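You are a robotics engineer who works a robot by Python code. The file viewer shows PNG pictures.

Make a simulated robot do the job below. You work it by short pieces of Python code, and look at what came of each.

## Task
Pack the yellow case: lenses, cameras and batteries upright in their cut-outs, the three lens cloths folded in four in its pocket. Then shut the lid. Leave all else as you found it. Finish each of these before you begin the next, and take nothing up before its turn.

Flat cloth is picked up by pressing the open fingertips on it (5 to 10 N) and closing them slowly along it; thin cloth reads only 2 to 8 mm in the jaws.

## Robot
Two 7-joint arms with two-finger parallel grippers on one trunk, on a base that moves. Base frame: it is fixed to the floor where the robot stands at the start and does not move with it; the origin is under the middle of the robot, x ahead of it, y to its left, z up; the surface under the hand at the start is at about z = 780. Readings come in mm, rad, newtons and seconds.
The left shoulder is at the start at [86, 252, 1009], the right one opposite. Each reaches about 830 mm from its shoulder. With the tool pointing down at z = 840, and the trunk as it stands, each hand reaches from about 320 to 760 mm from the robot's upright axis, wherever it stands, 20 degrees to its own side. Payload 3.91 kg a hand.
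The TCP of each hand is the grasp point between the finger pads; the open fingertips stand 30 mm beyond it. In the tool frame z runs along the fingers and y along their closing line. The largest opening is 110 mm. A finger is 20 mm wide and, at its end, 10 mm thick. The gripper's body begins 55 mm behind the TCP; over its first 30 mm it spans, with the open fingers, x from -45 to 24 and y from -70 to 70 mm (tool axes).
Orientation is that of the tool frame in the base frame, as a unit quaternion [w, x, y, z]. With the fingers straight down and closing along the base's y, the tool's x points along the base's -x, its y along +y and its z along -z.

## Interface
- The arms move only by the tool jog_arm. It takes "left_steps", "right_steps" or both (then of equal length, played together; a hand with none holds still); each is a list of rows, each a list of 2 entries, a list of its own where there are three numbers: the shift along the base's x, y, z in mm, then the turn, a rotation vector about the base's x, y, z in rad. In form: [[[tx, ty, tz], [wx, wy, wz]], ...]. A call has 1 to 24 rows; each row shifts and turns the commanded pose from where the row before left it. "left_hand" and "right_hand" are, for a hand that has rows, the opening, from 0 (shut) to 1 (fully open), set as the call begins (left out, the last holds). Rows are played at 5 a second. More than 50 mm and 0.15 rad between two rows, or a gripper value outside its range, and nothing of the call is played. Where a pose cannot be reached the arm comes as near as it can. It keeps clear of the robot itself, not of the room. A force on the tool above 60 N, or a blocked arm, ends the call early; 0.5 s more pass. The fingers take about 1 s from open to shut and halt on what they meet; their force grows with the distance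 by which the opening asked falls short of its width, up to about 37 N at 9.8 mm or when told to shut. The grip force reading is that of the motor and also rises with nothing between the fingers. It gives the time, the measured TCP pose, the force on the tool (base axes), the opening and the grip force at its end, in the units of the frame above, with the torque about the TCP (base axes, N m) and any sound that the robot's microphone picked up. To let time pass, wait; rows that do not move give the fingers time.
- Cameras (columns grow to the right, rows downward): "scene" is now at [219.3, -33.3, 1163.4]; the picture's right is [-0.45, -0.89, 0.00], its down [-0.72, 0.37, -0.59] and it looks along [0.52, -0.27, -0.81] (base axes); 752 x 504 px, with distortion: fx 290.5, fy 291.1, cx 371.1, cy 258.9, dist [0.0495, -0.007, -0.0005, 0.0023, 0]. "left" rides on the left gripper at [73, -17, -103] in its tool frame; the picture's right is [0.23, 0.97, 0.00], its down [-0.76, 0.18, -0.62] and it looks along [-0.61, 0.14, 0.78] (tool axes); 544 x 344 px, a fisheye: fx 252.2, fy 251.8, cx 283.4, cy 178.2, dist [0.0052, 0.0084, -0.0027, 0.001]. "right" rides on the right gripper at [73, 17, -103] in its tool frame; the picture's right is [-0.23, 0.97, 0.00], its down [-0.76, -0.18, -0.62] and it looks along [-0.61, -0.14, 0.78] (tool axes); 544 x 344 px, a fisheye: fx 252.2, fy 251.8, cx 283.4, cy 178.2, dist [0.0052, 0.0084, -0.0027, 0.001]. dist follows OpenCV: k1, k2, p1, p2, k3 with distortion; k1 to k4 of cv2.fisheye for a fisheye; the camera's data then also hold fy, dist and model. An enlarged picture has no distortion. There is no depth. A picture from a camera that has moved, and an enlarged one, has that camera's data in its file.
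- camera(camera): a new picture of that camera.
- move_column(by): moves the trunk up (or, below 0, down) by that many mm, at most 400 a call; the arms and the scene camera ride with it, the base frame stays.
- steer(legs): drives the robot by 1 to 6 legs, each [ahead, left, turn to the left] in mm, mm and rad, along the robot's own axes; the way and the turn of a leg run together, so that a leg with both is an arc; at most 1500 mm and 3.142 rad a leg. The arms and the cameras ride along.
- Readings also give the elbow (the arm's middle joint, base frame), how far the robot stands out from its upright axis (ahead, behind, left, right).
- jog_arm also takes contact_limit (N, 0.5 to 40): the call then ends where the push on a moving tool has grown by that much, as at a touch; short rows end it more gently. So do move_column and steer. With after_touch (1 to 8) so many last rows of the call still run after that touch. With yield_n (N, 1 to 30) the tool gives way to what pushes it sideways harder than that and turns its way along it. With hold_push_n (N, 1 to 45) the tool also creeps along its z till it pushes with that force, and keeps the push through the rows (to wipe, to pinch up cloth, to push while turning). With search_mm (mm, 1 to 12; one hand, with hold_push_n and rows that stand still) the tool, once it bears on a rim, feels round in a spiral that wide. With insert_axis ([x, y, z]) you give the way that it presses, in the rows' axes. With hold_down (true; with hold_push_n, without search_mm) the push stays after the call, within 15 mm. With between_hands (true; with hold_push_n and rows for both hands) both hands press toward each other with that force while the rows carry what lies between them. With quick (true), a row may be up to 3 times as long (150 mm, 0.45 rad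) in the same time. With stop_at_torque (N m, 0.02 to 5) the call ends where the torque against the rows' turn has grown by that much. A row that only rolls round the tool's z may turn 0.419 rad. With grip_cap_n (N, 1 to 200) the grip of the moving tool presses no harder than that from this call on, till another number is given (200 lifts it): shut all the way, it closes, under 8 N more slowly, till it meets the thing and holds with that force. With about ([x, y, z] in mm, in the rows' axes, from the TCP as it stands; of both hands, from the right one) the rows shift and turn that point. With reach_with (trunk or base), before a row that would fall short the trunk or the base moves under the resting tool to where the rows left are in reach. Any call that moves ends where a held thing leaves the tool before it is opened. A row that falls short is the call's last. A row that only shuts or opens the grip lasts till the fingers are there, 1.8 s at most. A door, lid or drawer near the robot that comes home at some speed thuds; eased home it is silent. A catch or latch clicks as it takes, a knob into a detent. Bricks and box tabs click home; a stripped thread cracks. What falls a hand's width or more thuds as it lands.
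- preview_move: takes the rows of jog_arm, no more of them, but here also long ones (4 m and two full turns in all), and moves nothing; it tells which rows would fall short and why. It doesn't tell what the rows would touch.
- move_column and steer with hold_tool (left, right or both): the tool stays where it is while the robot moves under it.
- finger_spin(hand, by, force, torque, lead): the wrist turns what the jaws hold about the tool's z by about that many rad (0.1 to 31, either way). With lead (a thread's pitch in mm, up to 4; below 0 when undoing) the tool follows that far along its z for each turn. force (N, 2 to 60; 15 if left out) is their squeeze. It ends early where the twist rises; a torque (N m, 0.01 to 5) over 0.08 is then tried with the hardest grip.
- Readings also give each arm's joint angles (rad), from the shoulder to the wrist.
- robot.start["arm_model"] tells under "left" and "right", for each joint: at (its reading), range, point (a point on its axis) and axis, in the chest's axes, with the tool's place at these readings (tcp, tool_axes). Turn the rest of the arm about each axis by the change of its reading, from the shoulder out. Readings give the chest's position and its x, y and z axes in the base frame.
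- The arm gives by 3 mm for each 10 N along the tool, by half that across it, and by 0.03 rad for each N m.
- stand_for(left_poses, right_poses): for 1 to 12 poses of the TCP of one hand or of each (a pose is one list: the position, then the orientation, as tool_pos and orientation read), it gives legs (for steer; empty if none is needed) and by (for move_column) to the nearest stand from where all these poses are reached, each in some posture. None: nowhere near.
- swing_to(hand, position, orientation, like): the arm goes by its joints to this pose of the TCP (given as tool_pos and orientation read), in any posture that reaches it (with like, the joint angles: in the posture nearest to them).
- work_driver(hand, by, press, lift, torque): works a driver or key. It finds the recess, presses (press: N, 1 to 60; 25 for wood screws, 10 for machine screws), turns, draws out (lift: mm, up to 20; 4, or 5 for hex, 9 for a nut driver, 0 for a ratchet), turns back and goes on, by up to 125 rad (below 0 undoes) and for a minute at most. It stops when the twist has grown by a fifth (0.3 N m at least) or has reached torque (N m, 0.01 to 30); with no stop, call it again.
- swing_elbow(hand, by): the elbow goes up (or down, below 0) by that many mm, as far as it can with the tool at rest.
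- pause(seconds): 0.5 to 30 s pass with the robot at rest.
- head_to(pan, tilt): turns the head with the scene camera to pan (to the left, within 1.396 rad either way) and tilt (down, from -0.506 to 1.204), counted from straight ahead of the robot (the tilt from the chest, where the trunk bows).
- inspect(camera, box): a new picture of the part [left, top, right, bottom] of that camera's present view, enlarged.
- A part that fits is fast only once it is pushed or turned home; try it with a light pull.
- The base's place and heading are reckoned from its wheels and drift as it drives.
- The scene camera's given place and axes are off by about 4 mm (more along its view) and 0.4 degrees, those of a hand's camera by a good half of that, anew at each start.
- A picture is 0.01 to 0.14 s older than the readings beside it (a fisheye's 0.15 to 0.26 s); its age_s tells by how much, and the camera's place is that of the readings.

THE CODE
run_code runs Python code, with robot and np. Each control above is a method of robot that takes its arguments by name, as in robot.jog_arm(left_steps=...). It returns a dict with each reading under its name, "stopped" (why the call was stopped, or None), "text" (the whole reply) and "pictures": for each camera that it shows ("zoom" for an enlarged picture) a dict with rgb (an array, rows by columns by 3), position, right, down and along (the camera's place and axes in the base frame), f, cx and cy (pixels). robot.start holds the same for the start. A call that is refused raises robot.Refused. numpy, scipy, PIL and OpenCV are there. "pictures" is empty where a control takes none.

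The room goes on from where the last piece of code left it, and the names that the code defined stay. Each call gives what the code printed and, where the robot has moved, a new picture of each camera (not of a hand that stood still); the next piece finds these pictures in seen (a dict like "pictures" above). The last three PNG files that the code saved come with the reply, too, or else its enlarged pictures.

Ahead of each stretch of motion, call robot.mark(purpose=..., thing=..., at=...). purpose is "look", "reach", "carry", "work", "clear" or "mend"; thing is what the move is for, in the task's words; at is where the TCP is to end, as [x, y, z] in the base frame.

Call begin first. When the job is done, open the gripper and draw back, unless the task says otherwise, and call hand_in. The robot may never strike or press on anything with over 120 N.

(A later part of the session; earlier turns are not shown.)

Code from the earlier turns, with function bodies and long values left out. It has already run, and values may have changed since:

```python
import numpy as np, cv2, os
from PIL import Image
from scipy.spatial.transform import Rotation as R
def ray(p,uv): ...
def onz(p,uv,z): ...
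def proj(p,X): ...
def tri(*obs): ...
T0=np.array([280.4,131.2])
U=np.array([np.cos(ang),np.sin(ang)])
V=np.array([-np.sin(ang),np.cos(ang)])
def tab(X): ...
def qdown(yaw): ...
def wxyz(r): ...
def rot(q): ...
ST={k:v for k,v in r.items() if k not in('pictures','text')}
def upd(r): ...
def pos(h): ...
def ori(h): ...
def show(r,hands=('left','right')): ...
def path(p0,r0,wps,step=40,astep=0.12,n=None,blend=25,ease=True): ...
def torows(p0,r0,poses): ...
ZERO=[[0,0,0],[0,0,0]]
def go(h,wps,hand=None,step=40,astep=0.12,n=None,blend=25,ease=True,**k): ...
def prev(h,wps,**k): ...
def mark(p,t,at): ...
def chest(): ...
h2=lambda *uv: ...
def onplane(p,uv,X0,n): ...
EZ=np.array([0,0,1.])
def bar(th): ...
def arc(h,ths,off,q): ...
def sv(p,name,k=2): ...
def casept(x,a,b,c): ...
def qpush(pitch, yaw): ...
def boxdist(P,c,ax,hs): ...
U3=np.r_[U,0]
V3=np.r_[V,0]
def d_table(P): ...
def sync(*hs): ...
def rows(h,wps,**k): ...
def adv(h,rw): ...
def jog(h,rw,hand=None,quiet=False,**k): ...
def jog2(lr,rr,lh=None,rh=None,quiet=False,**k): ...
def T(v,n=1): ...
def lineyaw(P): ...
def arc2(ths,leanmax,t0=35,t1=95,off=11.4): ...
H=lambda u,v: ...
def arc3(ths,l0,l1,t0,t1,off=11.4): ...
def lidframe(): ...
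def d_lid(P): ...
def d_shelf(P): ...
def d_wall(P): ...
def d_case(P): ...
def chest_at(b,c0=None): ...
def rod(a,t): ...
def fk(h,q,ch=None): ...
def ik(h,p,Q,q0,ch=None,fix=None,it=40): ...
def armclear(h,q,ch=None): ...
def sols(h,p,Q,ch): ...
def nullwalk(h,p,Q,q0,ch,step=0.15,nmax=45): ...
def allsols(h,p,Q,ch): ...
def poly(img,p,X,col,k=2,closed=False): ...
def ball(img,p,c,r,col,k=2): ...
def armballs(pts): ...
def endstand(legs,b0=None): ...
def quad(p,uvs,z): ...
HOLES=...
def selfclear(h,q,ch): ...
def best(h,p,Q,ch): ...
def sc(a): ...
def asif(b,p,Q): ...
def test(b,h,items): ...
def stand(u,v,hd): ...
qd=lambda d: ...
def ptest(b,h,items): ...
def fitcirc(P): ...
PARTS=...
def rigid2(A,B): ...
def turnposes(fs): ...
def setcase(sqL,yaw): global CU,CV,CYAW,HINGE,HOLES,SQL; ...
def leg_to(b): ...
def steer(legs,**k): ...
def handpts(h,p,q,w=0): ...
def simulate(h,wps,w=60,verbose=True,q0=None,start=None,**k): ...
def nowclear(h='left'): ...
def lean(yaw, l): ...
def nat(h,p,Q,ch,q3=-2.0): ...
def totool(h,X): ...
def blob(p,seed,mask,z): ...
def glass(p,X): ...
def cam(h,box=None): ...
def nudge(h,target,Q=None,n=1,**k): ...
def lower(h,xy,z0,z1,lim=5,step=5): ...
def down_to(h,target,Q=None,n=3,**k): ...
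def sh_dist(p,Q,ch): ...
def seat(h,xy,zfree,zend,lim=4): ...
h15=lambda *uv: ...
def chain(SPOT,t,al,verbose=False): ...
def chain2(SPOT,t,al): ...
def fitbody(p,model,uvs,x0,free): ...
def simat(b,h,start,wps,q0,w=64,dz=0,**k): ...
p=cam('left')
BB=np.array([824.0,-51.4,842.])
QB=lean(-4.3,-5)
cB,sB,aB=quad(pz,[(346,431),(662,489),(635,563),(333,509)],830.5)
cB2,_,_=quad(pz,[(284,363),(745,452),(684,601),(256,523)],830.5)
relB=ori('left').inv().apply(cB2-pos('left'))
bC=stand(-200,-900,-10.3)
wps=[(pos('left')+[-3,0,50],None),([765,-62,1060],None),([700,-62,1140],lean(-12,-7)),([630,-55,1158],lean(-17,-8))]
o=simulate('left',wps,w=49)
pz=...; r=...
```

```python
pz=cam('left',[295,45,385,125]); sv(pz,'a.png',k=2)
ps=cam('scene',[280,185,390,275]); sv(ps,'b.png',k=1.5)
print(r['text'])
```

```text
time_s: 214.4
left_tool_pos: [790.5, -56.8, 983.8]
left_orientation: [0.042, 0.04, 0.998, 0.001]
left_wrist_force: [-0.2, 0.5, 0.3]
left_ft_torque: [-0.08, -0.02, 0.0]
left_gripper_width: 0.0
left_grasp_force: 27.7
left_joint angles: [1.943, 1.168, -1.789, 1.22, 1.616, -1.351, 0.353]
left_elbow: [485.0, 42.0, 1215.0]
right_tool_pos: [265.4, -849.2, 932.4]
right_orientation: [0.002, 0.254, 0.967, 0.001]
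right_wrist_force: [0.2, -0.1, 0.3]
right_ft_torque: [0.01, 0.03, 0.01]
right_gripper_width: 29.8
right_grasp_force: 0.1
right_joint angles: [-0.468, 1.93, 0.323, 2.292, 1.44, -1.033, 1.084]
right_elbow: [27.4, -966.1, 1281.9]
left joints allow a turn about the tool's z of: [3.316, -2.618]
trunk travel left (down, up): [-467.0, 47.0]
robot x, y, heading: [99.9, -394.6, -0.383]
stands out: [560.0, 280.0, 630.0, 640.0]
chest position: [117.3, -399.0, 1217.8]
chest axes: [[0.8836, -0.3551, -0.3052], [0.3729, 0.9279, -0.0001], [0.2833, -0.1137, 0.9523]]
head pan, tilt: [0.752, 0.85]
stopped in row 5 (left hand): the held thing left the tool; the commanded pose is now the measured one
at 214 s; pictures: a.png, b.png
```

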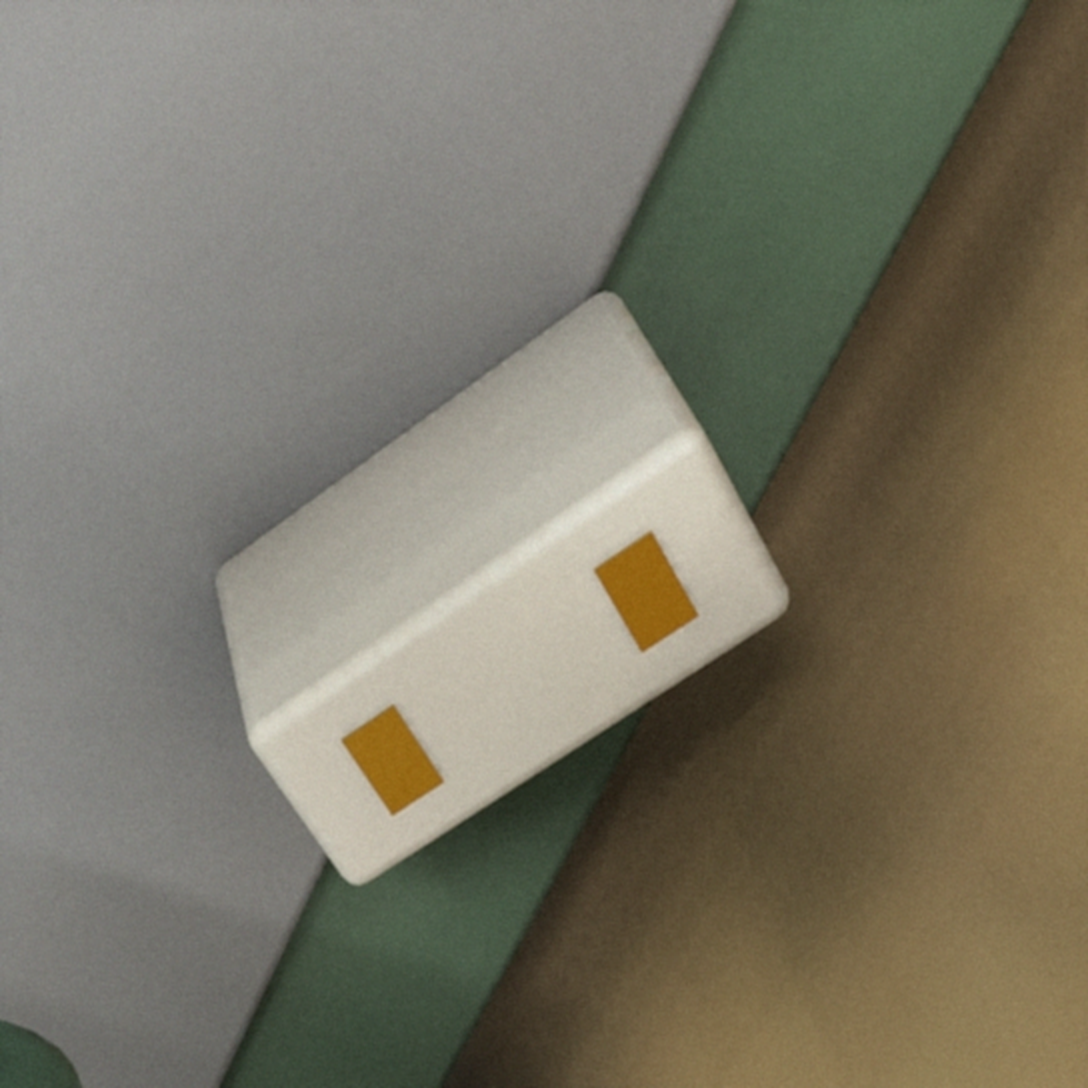

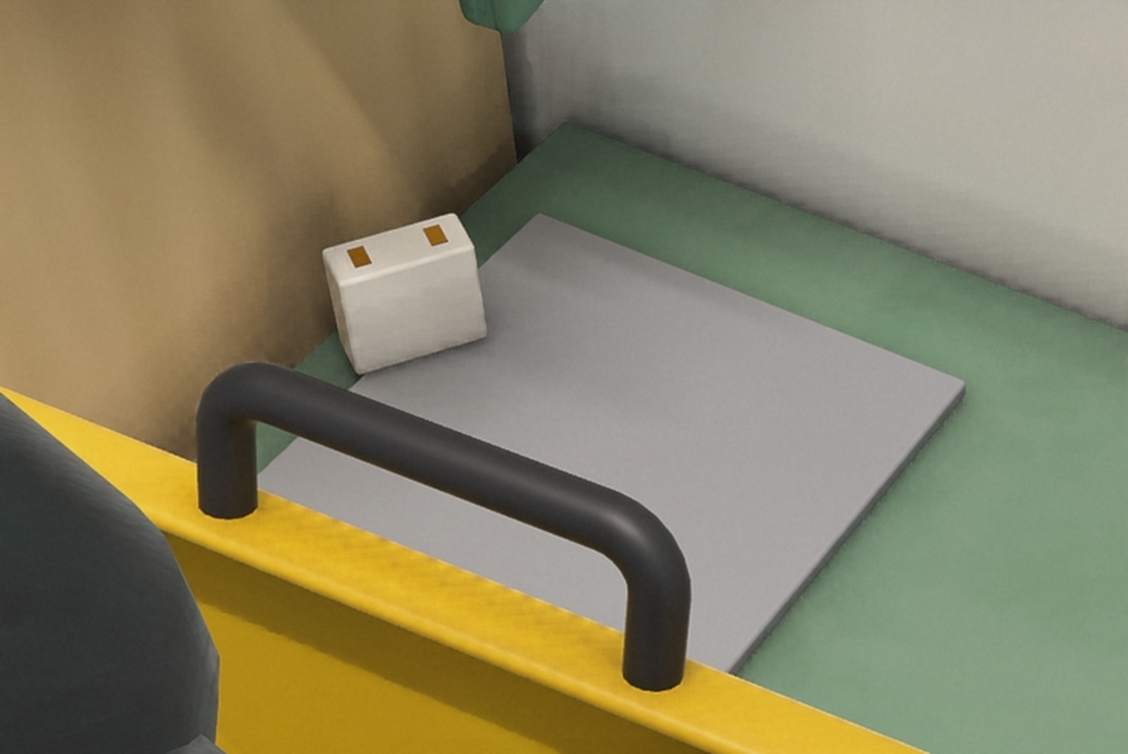

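```python
pz1=pz
for z in(830.5,):
    P=onz(pz,h2((342,740),(395,705),(443,781),(391,816),(595,570),(652,531),(698,615),(642,653)),z); c=P.mean(0); d=P[4:].mean(0)-P[:4].mean(0)
    print(c.round(1),np.linalg.norm(d).round(1),np.degrees(np.arctan2(d[1],d[0])).round(1), tab(c[None,:2]))
    print(quad(pz,[(248,738),(695,428),(793,603),(354,890)],z))
print(onz(pz,h2((217,573),(610,288)),787))
print(HOLES); print(PARTS)
```

```text
[807.1   7.4 830.5] 28.2 136.2 [[540.399 -27.666]]
(array([806.6,   6.9, 830.5]), array([49. , 20.8, 49.4, 21. ]), array([-43.4, -42.8, -43.2, -43.9]))
[[817.399 -17.124 787.   ]
 [781.926  16.736 787.   ]]
{'red': array([422.256, -30.322, 820.3  ]), 'green': array([416.011, -94.016, 820.3  ]), 'white': array([ 409.765, -157.711,  820.3  ]), 'sqL': array([357. , -40. , 820.3]), 'sqR': array([ 347.632, -135.542,  820.3  ]), 'slL': array([293.305, -33.755, 820.3  ]), 'slR': array([ 283.937, -129.297,  820.3  ])}
{'red': (764, -18.6, 836), 'green': (800.5, -124.5, 829), 'white': (740, -67, 830), 'camA': (644, -99, 824), 'camB': (719.7, -128.6, 824), 'batA': (673, -33, 829.5), 'batB': (826, -54, 829.5)}
at 214 s; pictures: none, as the robot has not moved
```

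```python
import cv2
from scipy import ndimage as ni
p891=p; p984=cam('left'); print(p891['position'],p984['position'])
def planeimg(p,v,us,zs):
    UU,ZZ=np.meshgrid(us,zs); P=np.r_[T0,0]+UU.reshape(-1,1)*U3+v*V3+ZZ.reshape(-1,1)*EZ
    uv=proj(p,P).reshape(len(zs),len(us),2).astype(np.float32)
    return cv2.remap(p['rgb'].astype(np.float32),uv[...,0],uv[...,1],cv2.INTER_LINEAR)
us=np.arange(460,700,1.); zs=np.arange(1020,780,-1.)
ims=[np.hstack([planeimg(q,v,us,zs) for q in(p891,p984)]) for v in(45,)]
im=ims[0]; g=im.mean(2); hp=ni.gaussian_filter(g,1.5)-ni.gaussian_filter(g,12)
sv(np.vstack([im.clip(0,255).astype(np.uint8),np.repeat((128+hp*25).clip(0,255).astype(np.uint8)[...,None],3,2)]),'a.png',k=2)
```

```text
[740.346 -62.497 987.542] [ 710.153  -67.127 1080.039]
at 214 s; pictures: a.png
```

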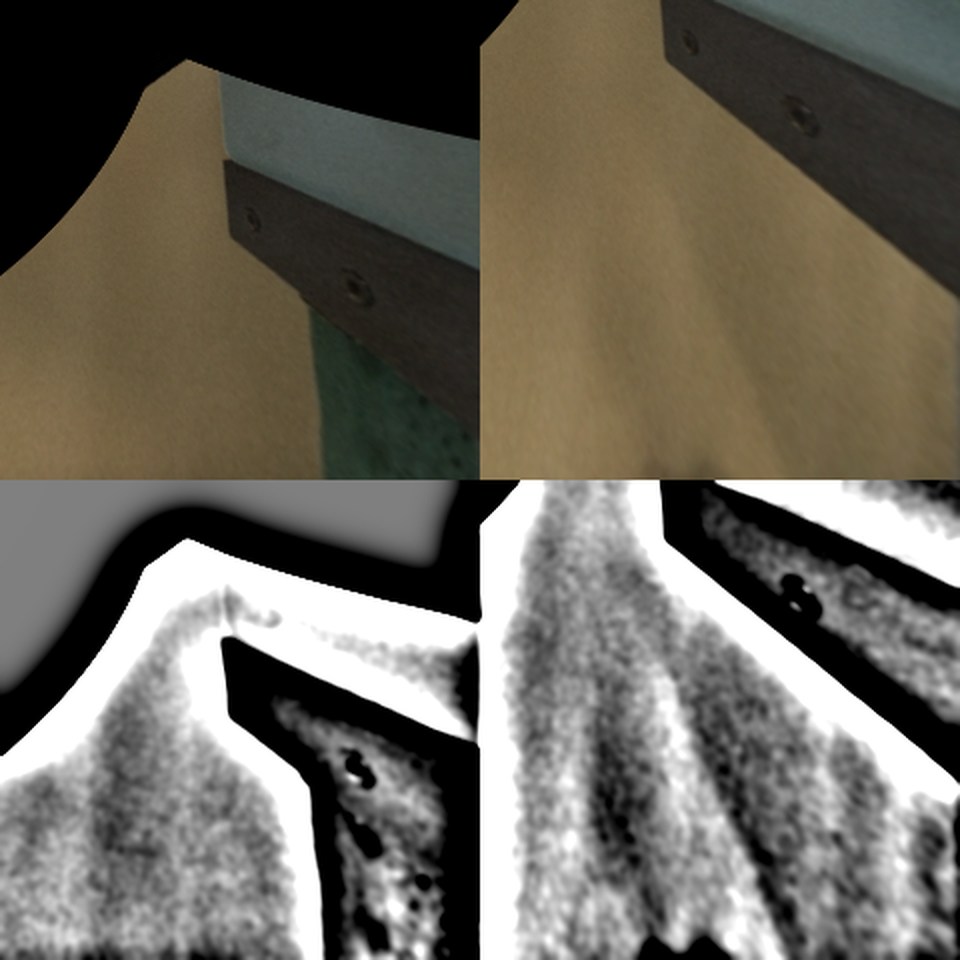

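```python
s0=robot.start['pictures']['scene']; s1=cam('scene')
def over(p,vs,us):
    im=Image.fromarray(p['rgb']).resize((p['rgb'].shape[1]*2,p['rgb'].shape[0]*2),Image.LANCZOS)
    return im
sv(s0,'a.png',k=2); sv(s1,'b.png',k=2)
```

```text
at 214 s; pictures: a.png, b.png
```

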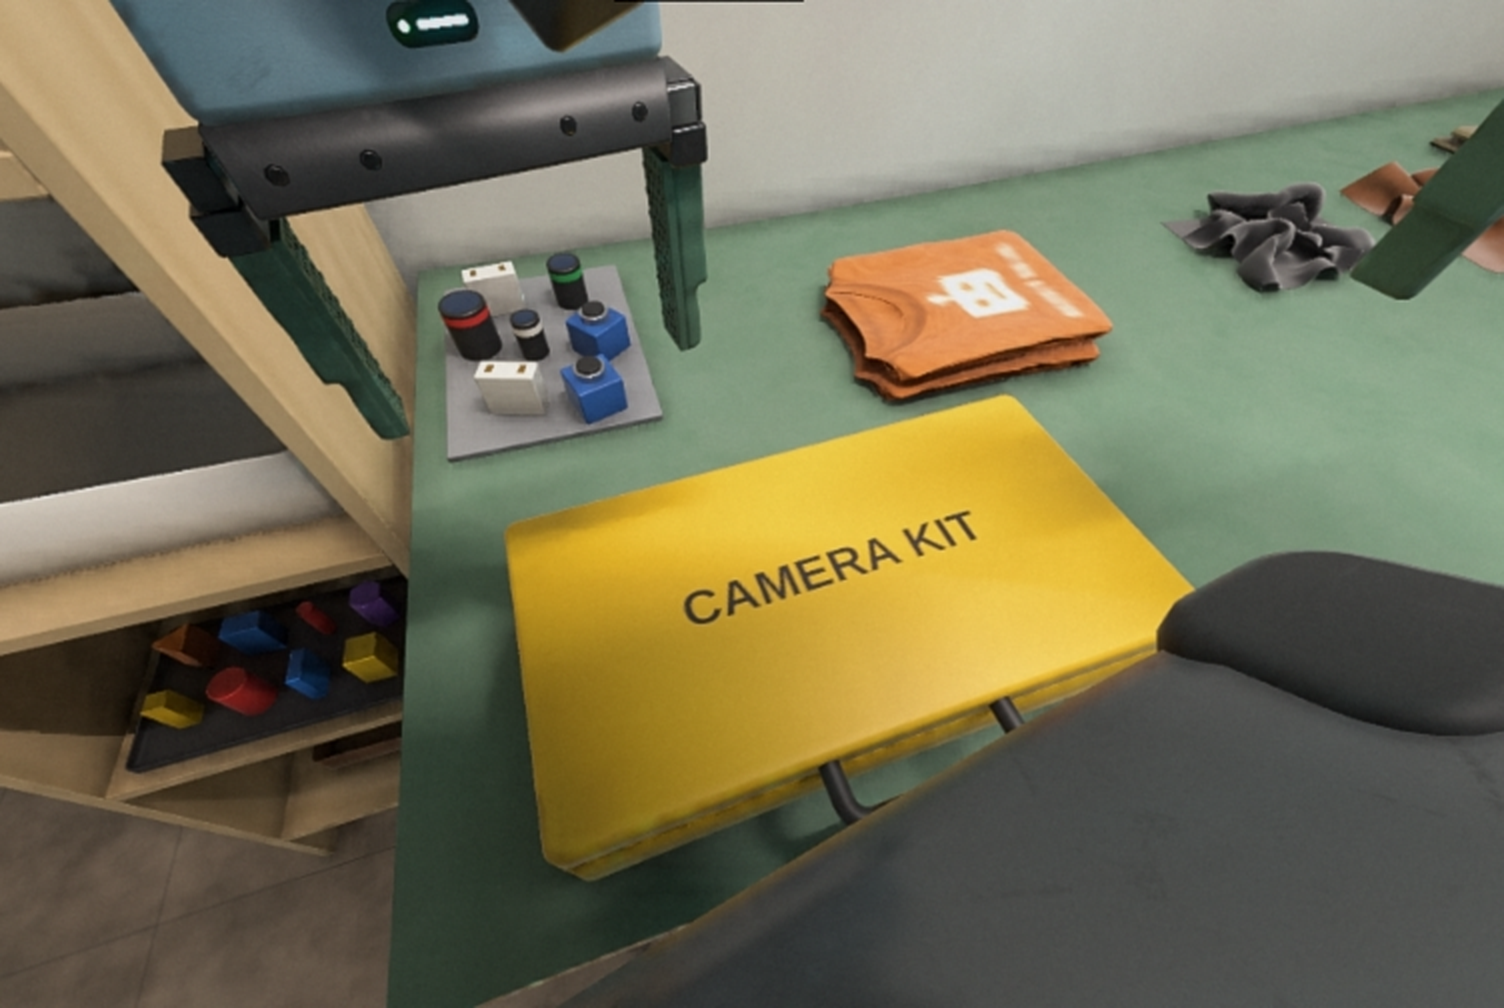

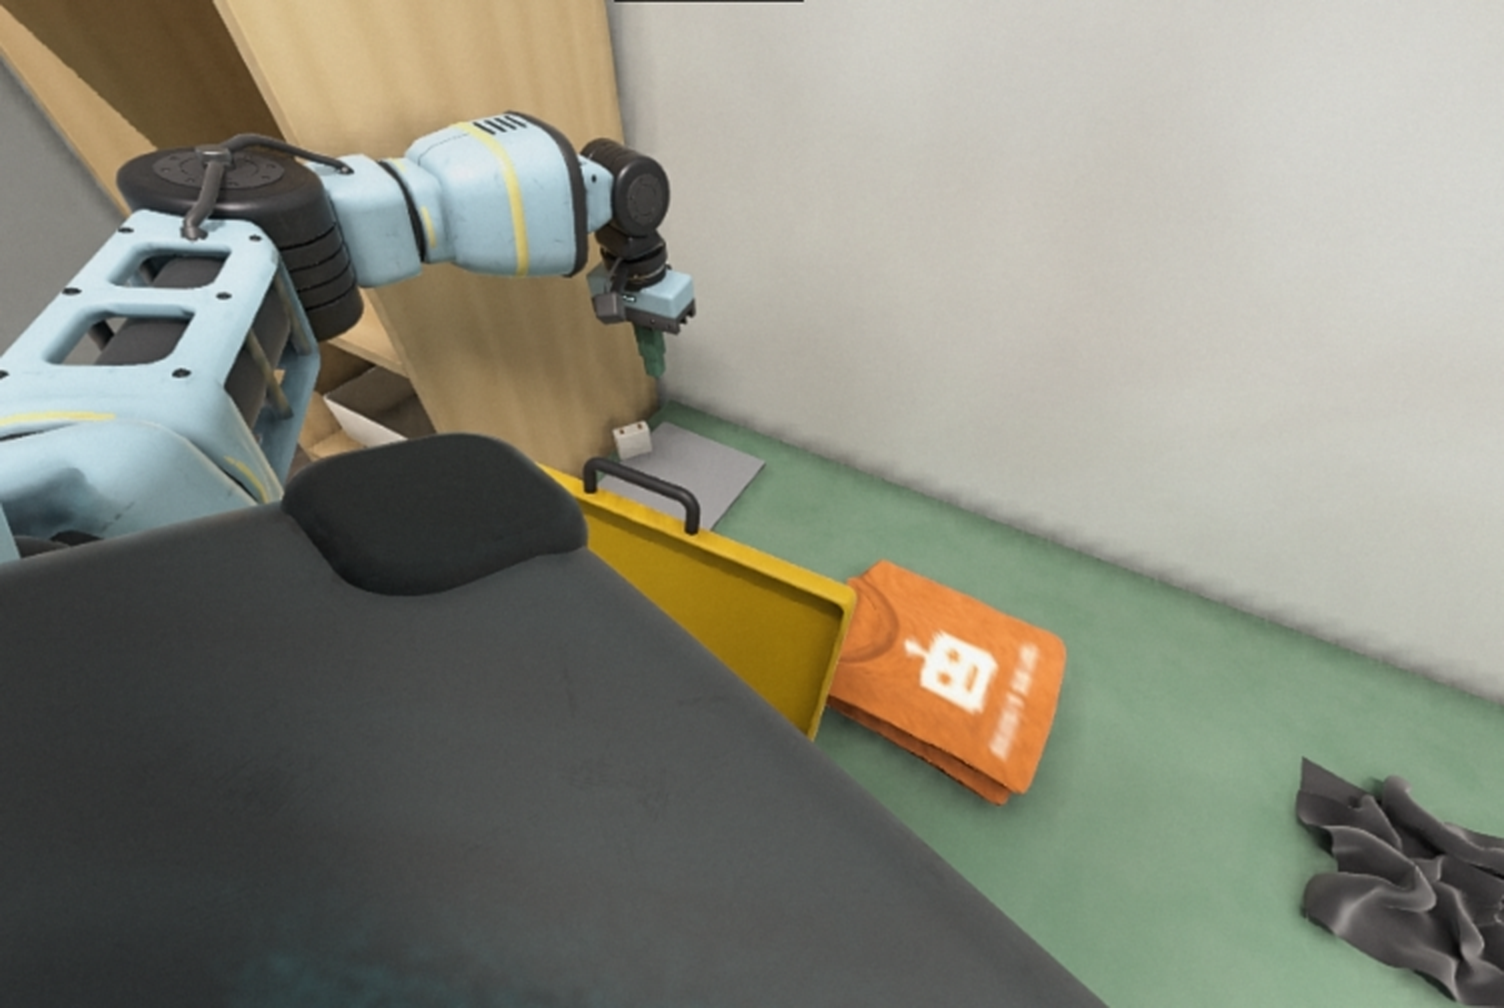

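```python
def vplane(p,uv):
    d=ray(p,h2(*uv)); d=d[:,:2]/np.linalg.norm(d[:,:2],axis=1)[:,None]; return p['position'][:2],d.mean(0)
def cross2(a,b):
    t=np.linalg.solve(np.c_[a[1],-b[1]],b[0]-a[0]); return a[0]+a[1]*t[0]
X=cross2(vplane(s0,[(368,213),(412,303)]),vplane(s1,[(608,20),(624,130)])); print('back edge',X,tab(X[None]))
X=cross2(vplane(s0,[(165,190),(330,440)]),vplane(s1,[(230,20),(420,400)])); print('front edge',X,tab(X[None]))
print('table corner',tab(onz(s0,h2((421,271)),783)[:,:2]),tab(onz(s1,h2((672,402)),783)[:,:2]))
# gripper body in tool frame
Qt=ori('left'); cpos=Qt.inv().apply(p984['position']-pos('left'))
for uv,z in[((218,365),-55),((898,470),-55),((150,467),-72),((940,560),-72)]:
    d=Qt.inv().apply(ray(p984,h2(uv))[0]); print(uv,(cpos+d*(z-cpos[2])/d[2]).round(1),(cpos+d*(24-cpos[0])/d[0]).round(1))
```

```text
back edge [938.749  34.639] [[665.005  22.709]]
front edge [559.911  72.029] [[285.587  -8.241]]
table corner [[665.507  -0.883]] [[660.641  -7.738]]
(218, 365) [ 20.7 -57.  -55. ] [ 24.  -54.4 -58.1]
(898, 470) [ 21.8  57.3 -55. ] [ 24.   54.  -57.1]
(150, 467) [ 15.8 -61.1 -72. ] [ 24.  -54.4 -76.6]
(940, 560) [ 17.3  63.9 -72. ] [ 24.   53.8 -75.8]
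at 214 s; pictures: none, as the robot has not moved
```

```python
from PIL import ImageDraw
def crop(p,box,k,name,lines=(),gam=0.8):
    a=(255*(p['rgb']/255.)**gam).astype(np.uint8)
    im=Image.fromarray(a).crop(box); im=im.resize((im.width*k,im.height*k),Image.LANCZOS); d=ImageDraw.Draw(im)
    for P,c in lines:
        uv=(proj(p,P)+0.5-box[:2])*k; d.line([tuple(x) for x in uv],fill=c,width=1)
    im.save(name)
def vl(u,v): return np.r_[T0+U*u+V*v,0]+np.linspace(700,1150,30)[:,None]*EZ
L=[(vl(340,45),'red'),(vl(690,45),'red'),(vl(665,23),'blue')]
crop(s0,np.array([0,0,260,320]),4,'a.png',L); crop(s1,np.array([80,0,400,260]),4,'b.png',L)
crop(p984,np.array([260,0,544,230]),4,'c.png',L)
```

```text
at 214 s; pictures: a.png, b.png, c.png
```

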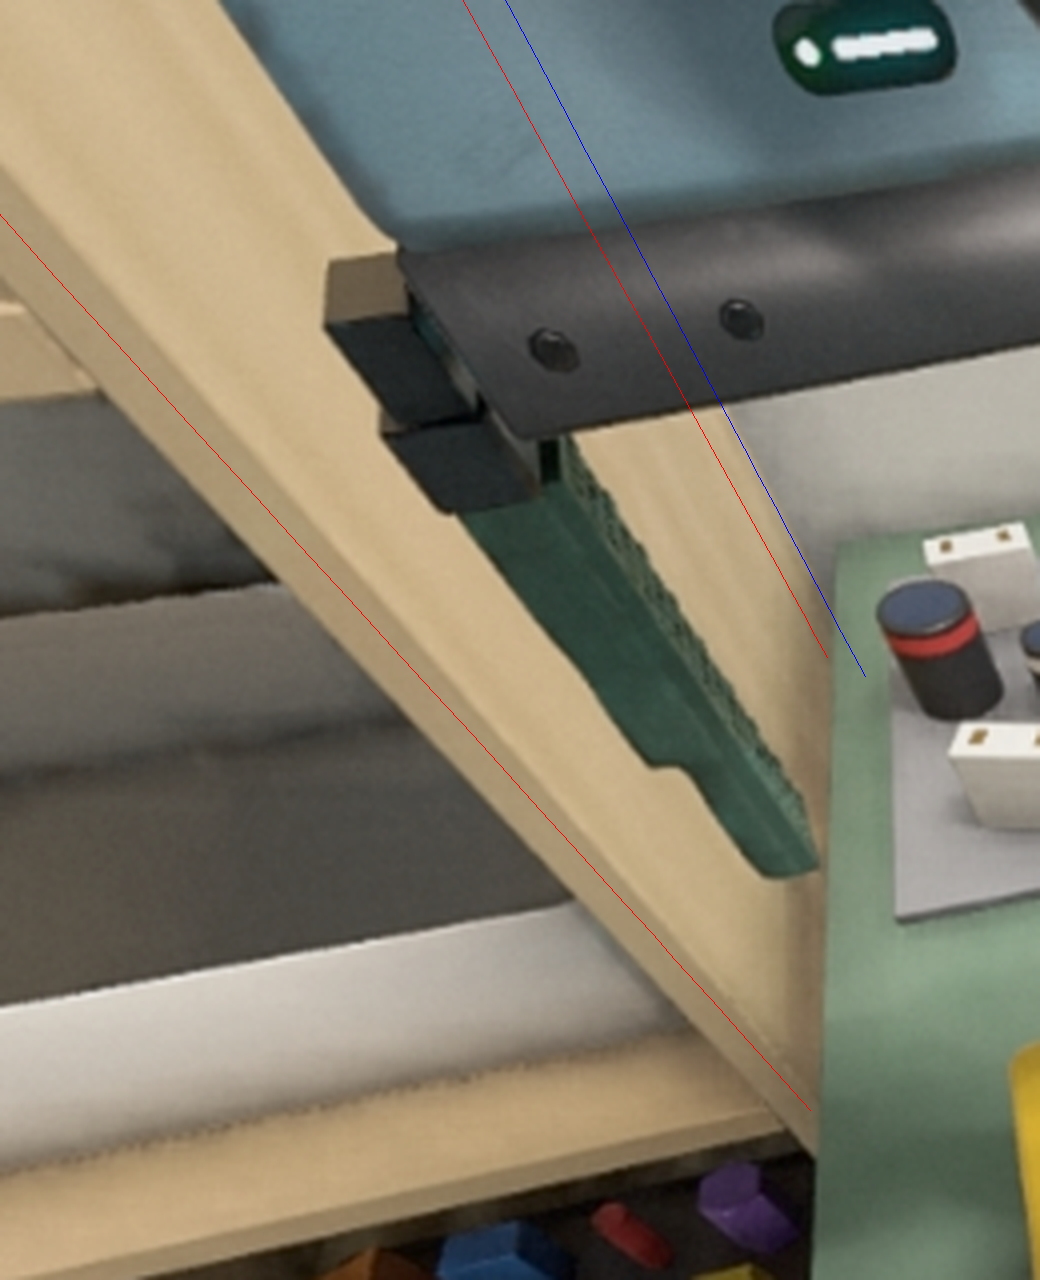

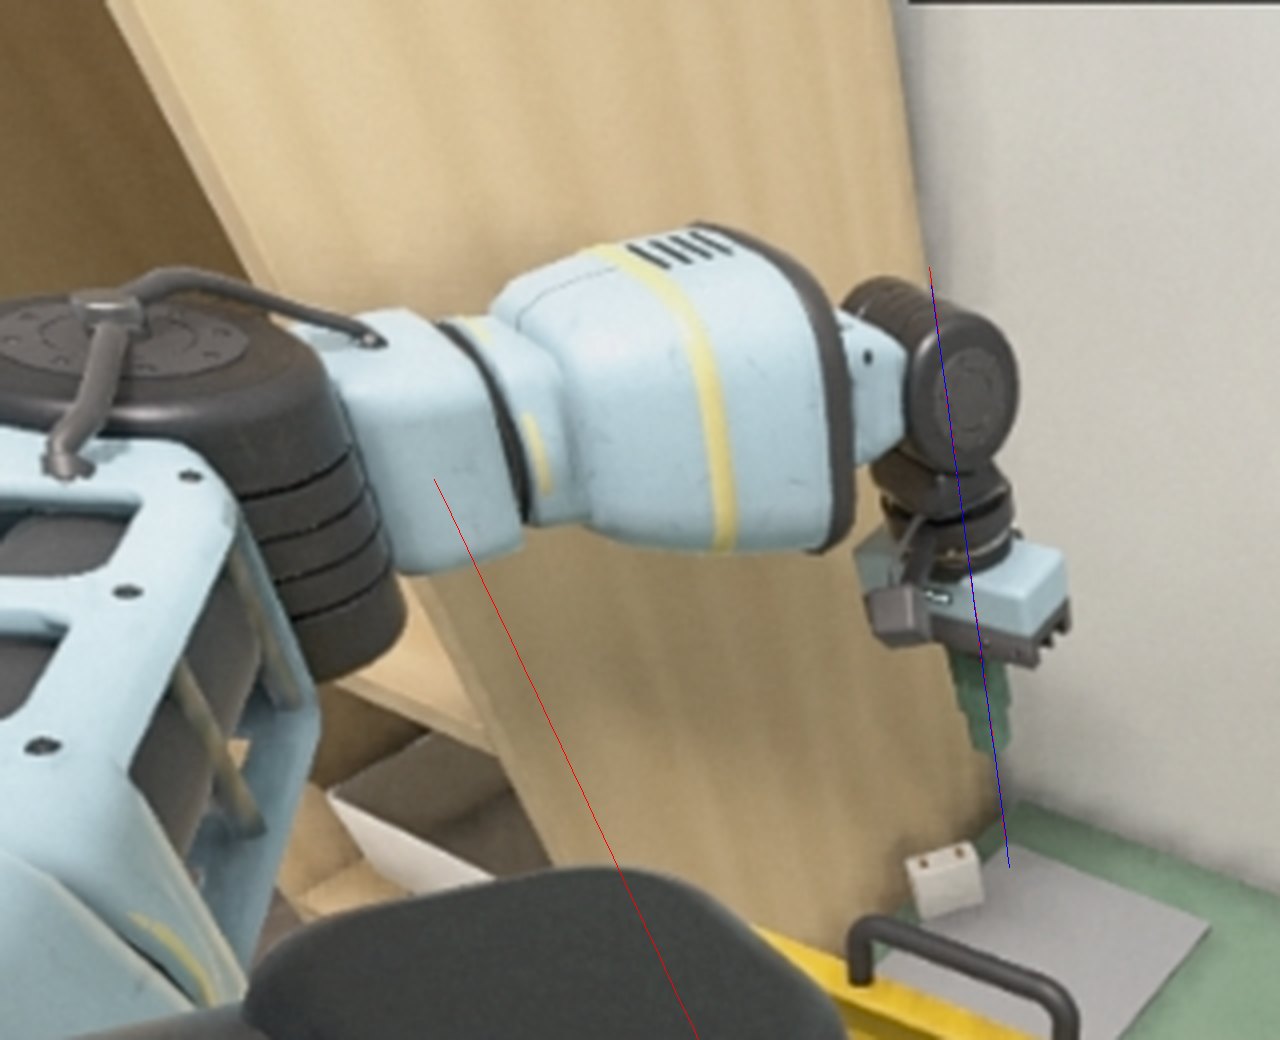

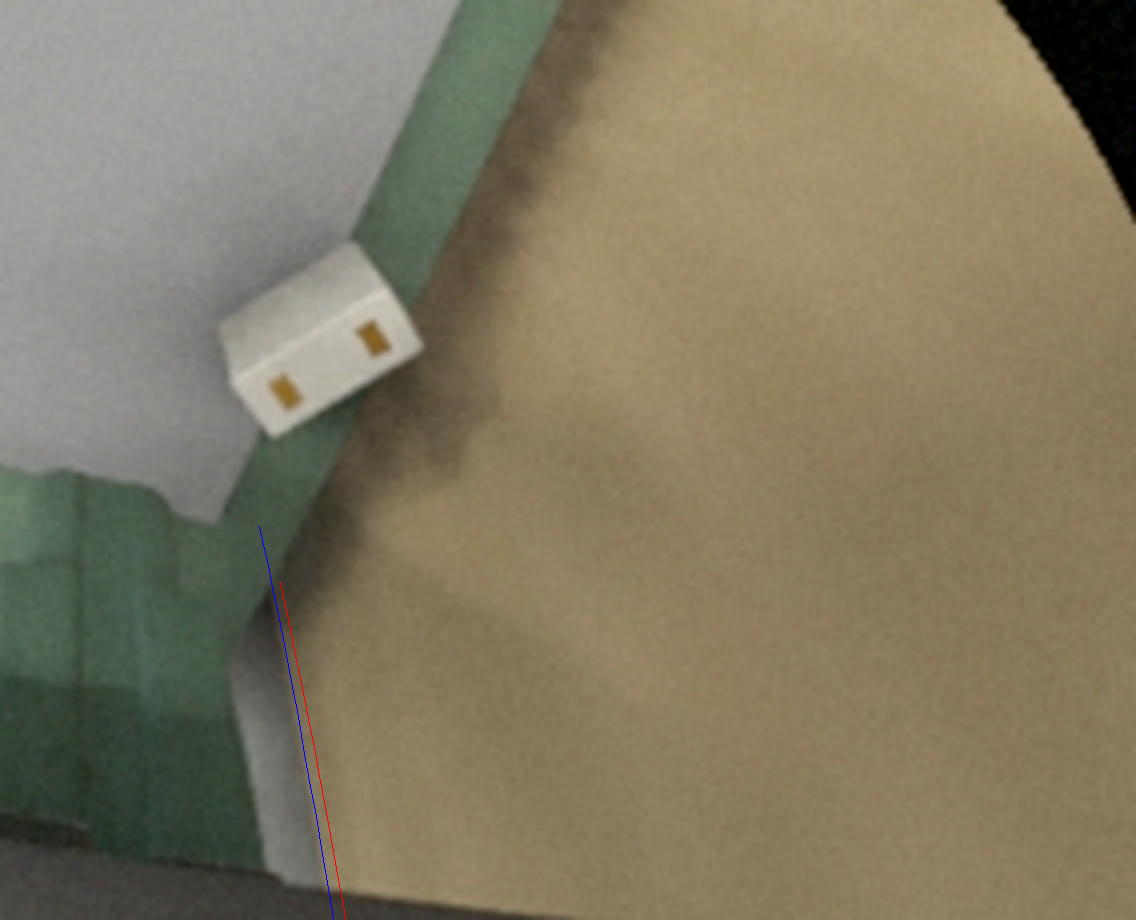

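```python
def vplane1(p,uv):
    d=ray(p,np.array(uv,float)); d=d[:,:2]/np.linalg.norm(d[:,:2],axis=1)[:,None]; print(np.degrees(np.arctan2(d[:,1],d[:,0])).round(2)); return p['position'][:2],d.mean(0)
X=cross2(vplane1(s0,np.array([(0,160),(400,630),(815,1085)])/4-.5),vplane1(s1,np.array([(135,5),(255,270),(505,750)])/4+[79.5,-.5])); print('front edge',X,tab(X[None]))
def d_shelf(P): return boxdist(P,np.r_[T0,0]+U3*490+V3*423+EZ*1000,[U3,V3,EZ],[180,400,1000])
def handpts(h,p,q,w=0):
    pts=[]
    for x in(-10,10):
        for s in(-1,1):
            pts+= [[x,s*(w/2+10),30],[x,s*w/2,30],[x,s*(w/2+10),8],[x,s*(w/2+15),6],[x,s*(w/2+16),-28],[x,s*(w/2+18),-55]]
    for x in(-45,-24,0,23):
        for y in(-58,-30,0,30,58):
            for z in(-55,-75,-110): pts.append([x,y*(1.05 if z<-60 else 1),z])
    cy=-17 if h=='left' else 17
    for dx in(-12,24):
        for dy in(-18,18):
            for dz in(-32,12): pts.append([73+dx,cy+dy,-103+dz])
    for a in np.arange(0,6.28,0.785):
        for z in(-130,-160): pts.append([42*np.cos(a),42*np.sin(a),z])
    return np.array(p)+q.apply(np.array(pts,float))
nowclear(); print('hand-shelf now',d_shelf(handpts('left',pos('left'),ori('left'),0)).min())
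cB=np.array([806.8,7.1,830.5]); aL=np.array([np.cos(np.radians(-43.4)),np.sin(np.radians(-43.4)),0])
def gpose(l,t,off,d=30):
    Q=qd(-43.4)*R.from_rotvec([np.radians(t),0,0])*R.from_rotvec([0,np.radians(l),0])
    mid=cB+aL*off-EZ*(d/2); return mid-Q.apply([0,0,30-d/2]),Q
sh=fk('left',ST['left_joint angles'])[2][1]; print(sh)
for l in(5,10,15,20):
    for t in(-8,-12,-16):
        P,Q=gpose(l,t,7); Hp=handpts('left',P,Q,40)
        print(l,t,'z',Q.apply([0,0,1]).round(2),'panel',d_shelf(Hp).min().round(1),'low',Hp[:,2].min().round(1),'reach',np.linalg.norm(P+Q.apply([0,0,-190])-sh).round(0))
print('last pick',np.linalg.norm(BB+QB.apply([0,0,-190])-sh))
```

```text
[19.2  19.55 19.02]
[54.41 54.88 54.89]
front edge [577.176  91.721] [[299.053  14.222]]
arm clear lid/shelf [121.  24.]
hand-shelf now 52.74193662636378
[ 228.943 -172.271 1211.671]
5 -8 z [ 0.03  0.16 -0.99] panel 5.9 low 795.7 reach 624.0
5 -12 z [ 0.08  0.21 -0.97] panel 10.6 low 793.8 reach 614.0
5 -16 z [ 0.13  0.26 -0.96] panel 15.5 low 792.0 reach 604.0
10 -8 z [-0.03  0.22 -0.98] panel 9.5 low 795.0 reach 635.0
10 -12 z [ 0.01  0.27 -0.96] panel 14.2 low 793.1 reach 625.0
10 -16 z [ 0.06  0.32 -0.95] panel 19.2 low 791.4 reach 615.0
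15 -8 z [-0.1   0.28 -0.96] panel 13.0 low 794.4 reach 646.0
15 -12 z [-0.05  0.32 -0.94] panel 17.9 low 792.6 reach 636.0
15 -16 z [-0.01  0.37 -0.93] panel 20.5 low 790.8 reach 627.0
20 -8 z [-0.16  0.33 -0.93] panel 16.5 low 794.0 reach 658.0
20 -12 z [-0.11  0.38 -0.92] panel 20.4 low 792.1 reach 648.0
20 -16 z [-0.07  0.42 -0.9 ] panel 20.2 low 790.4 reach 640.0
last pick 618.1964756750618
at 214 s; pictures: none, as the robot has not moved
```

```python
def d_shelf(P): return boxdist(P,np.r_[T0,0]+U3*485+V3*421+EZ*1000,[U3,V3,EZ],[185,400,1000])
PG,QG=gpose(12,-13,6,d=31); hv=PG+QG.apply([0,0,-58]); print(PG,hv)
wps=[(hv+[-3,-14,35],QG),(hv,QG)]
o=simulate('left',wps+[(PG,QG)],w=44); prev('left',wps+[(PG,QG)])
if min(x[2] for x in o)>20 and min(x[3] for x in o)>12:
    mark('mend','battery',PG)
    r=go('left',wps,hand=44/110,step=30,astep=0.13); nowclear()
    p=cam('left'); sv(p,'a.png')
    pz=cam('left',[205,50,365,190]); sv(pz,'b.png')
```

```text
[811.158  -1.412 828.82 ] [811.151 -18.97  884.098]
ok True arm-lid 34 arm-shelf 24 hand-lid 153 hand-shelf 14 end elbow [ 530.  -48. 1136.] end clear [35. 51.] [ 1.61  0.84 -1.89  0.64  1.56 -1.18 -0.46]
10 rows: every row is in reach
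t 216.5 stopped: None
left [811.3 -18.3 884.3] z [-0.001  0.301 -0.954] yaw -43.3 F [-0.2, 0.8, 0.8] T [-0.14, -0.02, 0.0] w 44.0 g 0.0 q [1.756, 0.92, -1.916, 0.848, 1.513, -1.288, -0.356] elb [525.8, -24.9, 1173.0]
  > left joints allow a turn about the tool's z of: [2.618, -3.316]
arm clear lid/shelf [71. 56.]
at 216 s; pictures: scene, left, a.png, b.png
```

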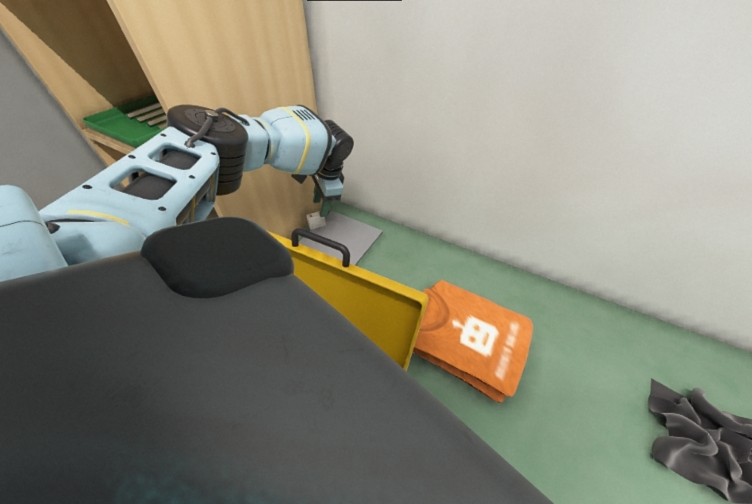

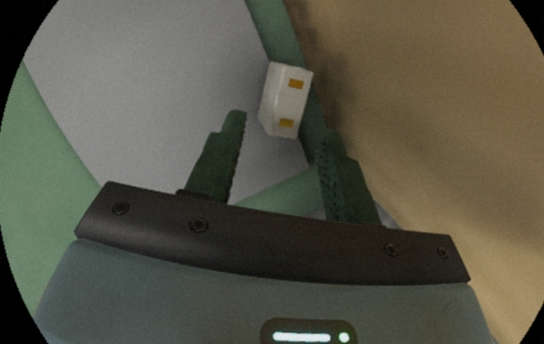

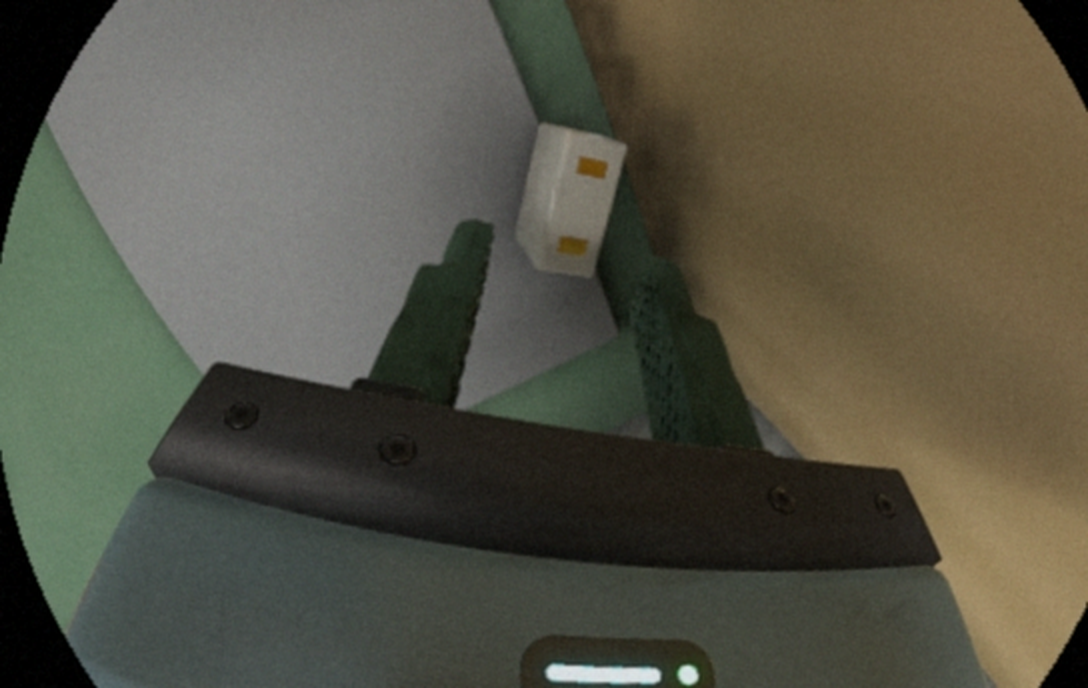

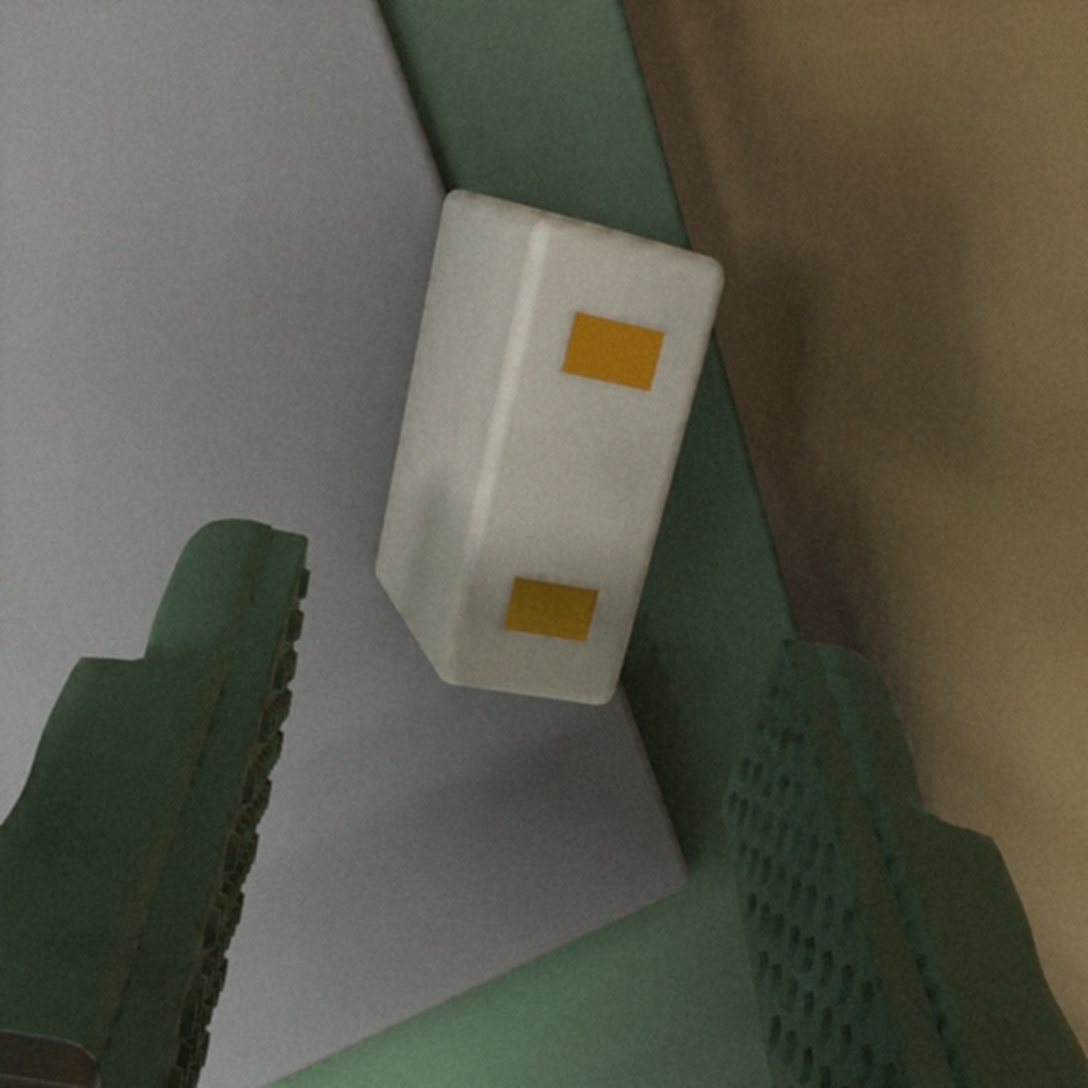

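```python
P=onz(pz,h2((575,312),(664,332),(650,391),(562,372),(514,577),(599,589),(586,641),(503,629)),830.5); c=P.mean(0); d=P[4:].mean(0)-P[:4].mean(0)
print(c.round(1),np.linalg.norm(d).round(1),np.degrees(np.arctan2(d[1],d[0])).round(1))
c2,s2,a2=quad(pz,[(537,214),(728,259),(612,707),(447,686)],830.5); print(c2,s2,a2)
if np.linalg.norm(c2-cB)<5:
    cB=c2; aT=np.cross(EZ,aL)
    PG,QG=gpose(12,-13,6,d=32); PG=PG-aT*2; print(PG)
    d=PG-pos('left')
    r=jog('left',[[list(map(float,d*0.5)),[0,0,0]]]+T(d*0.5,4),contact_limit=4)
    if not r['stopped']:
        r=jog('left',[ZERO]*3,hand=0.0,grip_cap_n=20)
    pz=cam('left',[205,70,365,210]); sv(pz,'b.png')
```

```text
[806.2   7.6 830.5] 28.2 -43.8
[805.8   7.6 830.5] [21.4 50.  20.5 49.9] [-42.6 -43.3 -42.9 -42.3]
[808.784  -2.214 827.843]
t 219.2 stopped: None
left [808.6  -2.5 827.6] z [-0.     0.299 -0.954] yaw -43.2 F [0.1, 1.3, 0.7] T [-0.2, 0.01, 0.01] w 44.0 g 0.1 q [1.604, 0.85, -1.873, 0.665, 1.55, -1.183, -0.44] elb [528.0, -44.1, 1136.0]
  > left joints allow a turn about the tool's z of: [2.443, -3.316]
t 221.0 stopped: None
left [808.6  -2.7 828.1] z [ 0.     0.299 -0.954] yaw -43.3 F [0.1, 0.9, 0.6] T [-0.12, 0.01, 0.0] w 21.8 g 18.1 q [1.606, 0.85, -1.873, 0.667, 1.548, -1.183, -0.44] elb [528.0, -44.1, 1136.0]
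  > left joints allow a turn about the tool's z of: [2.443, -3.316]
at 221 s; pictures: scene, left, b.png
```

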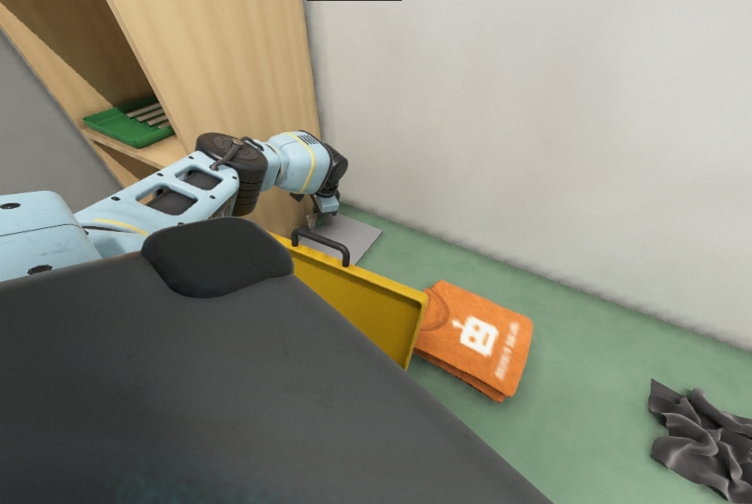

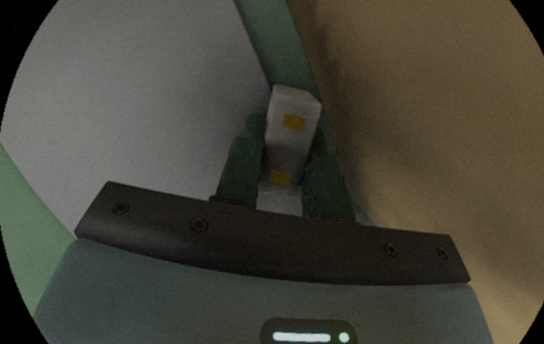

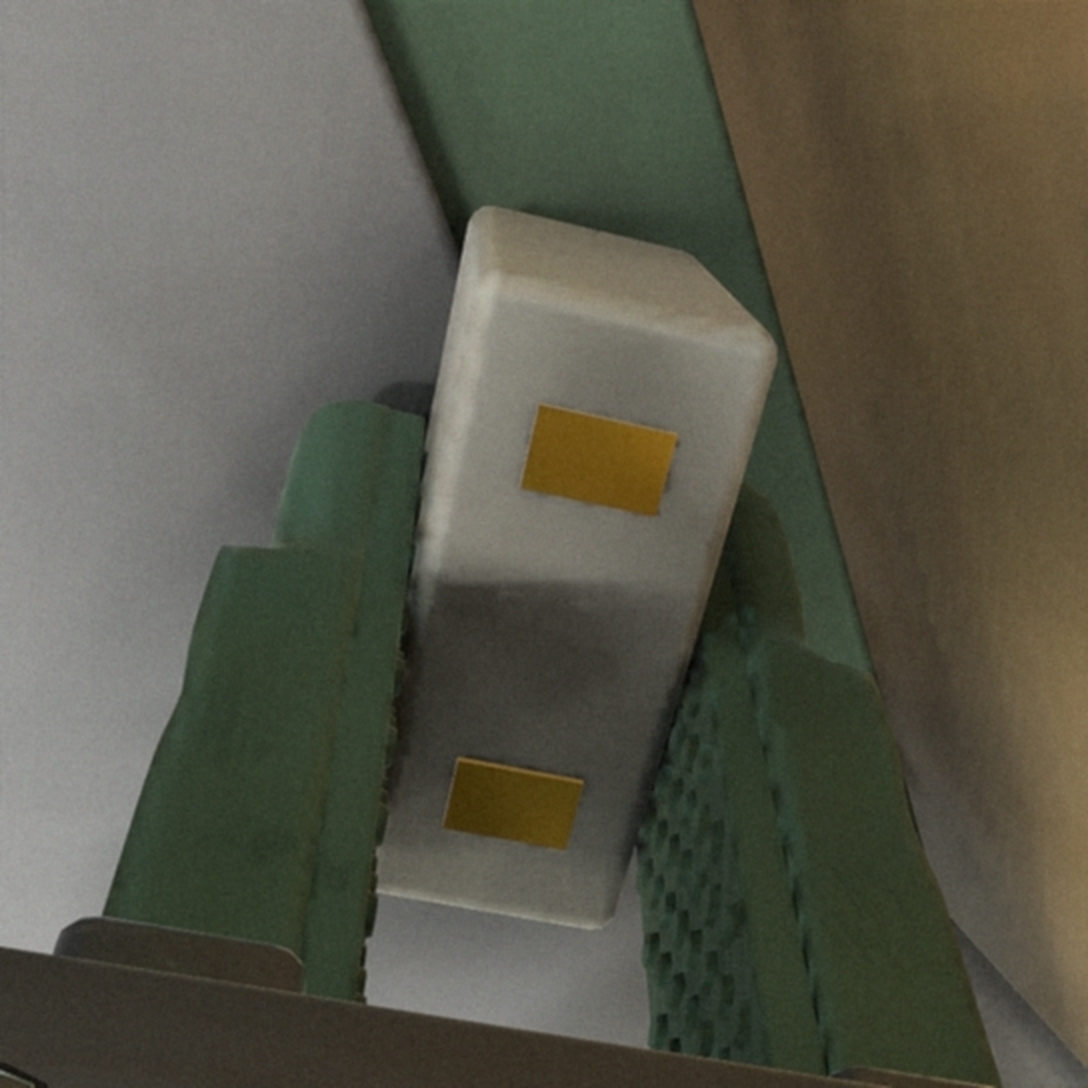

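```python
pzH=pz; QH0=ori('left')
mark('carry','battery',[286,-127.5,853])
Q1=qd(-43.4)*R.from_rotvec([np.radians(-5),0,0])*R.from_rotvec([0,np.radians(12),0])
wps=[(pos('left')+[-4,-10,9],None),([775,-70,850],Q1),([760,-85,885],Q1)]
o=simulate('left',wps,w=22)
r=go('left',wps,step=20,blend=10); nowclear()
pz=cam('left',[205,70,365,210]); sv(pz,'b.png')
```

```text
ok True arm-lid 44 arm-shelf 49 hand-lid 141 hand-shelf 28 end elbow [ 516.   -3. 1181.] end clear [78. 50.] [ 1.78  1.   -1.87  1.16  1.54 -1.38 -0.18]
t 223.0 stopped: None
left [759.1 -84.7 884.9] z [-0.089  0.208 -0.974] yaw -43.3 F [0.0, 1.1, -0.4] T [-0.17, -0.01, 0.01] w 21.8 g 18.0 q [1.782, 0.998, -1.878, 1.168, 1.543, -1.379, -0.168] elb [515.1, -2.9, 1181.0]
  > left joints allow a turn about the tool's z of: [2.793, -3.142]
arm clear lid/shelf [79. 49.]
at 223 s; pictures: scene, left, b.png
```

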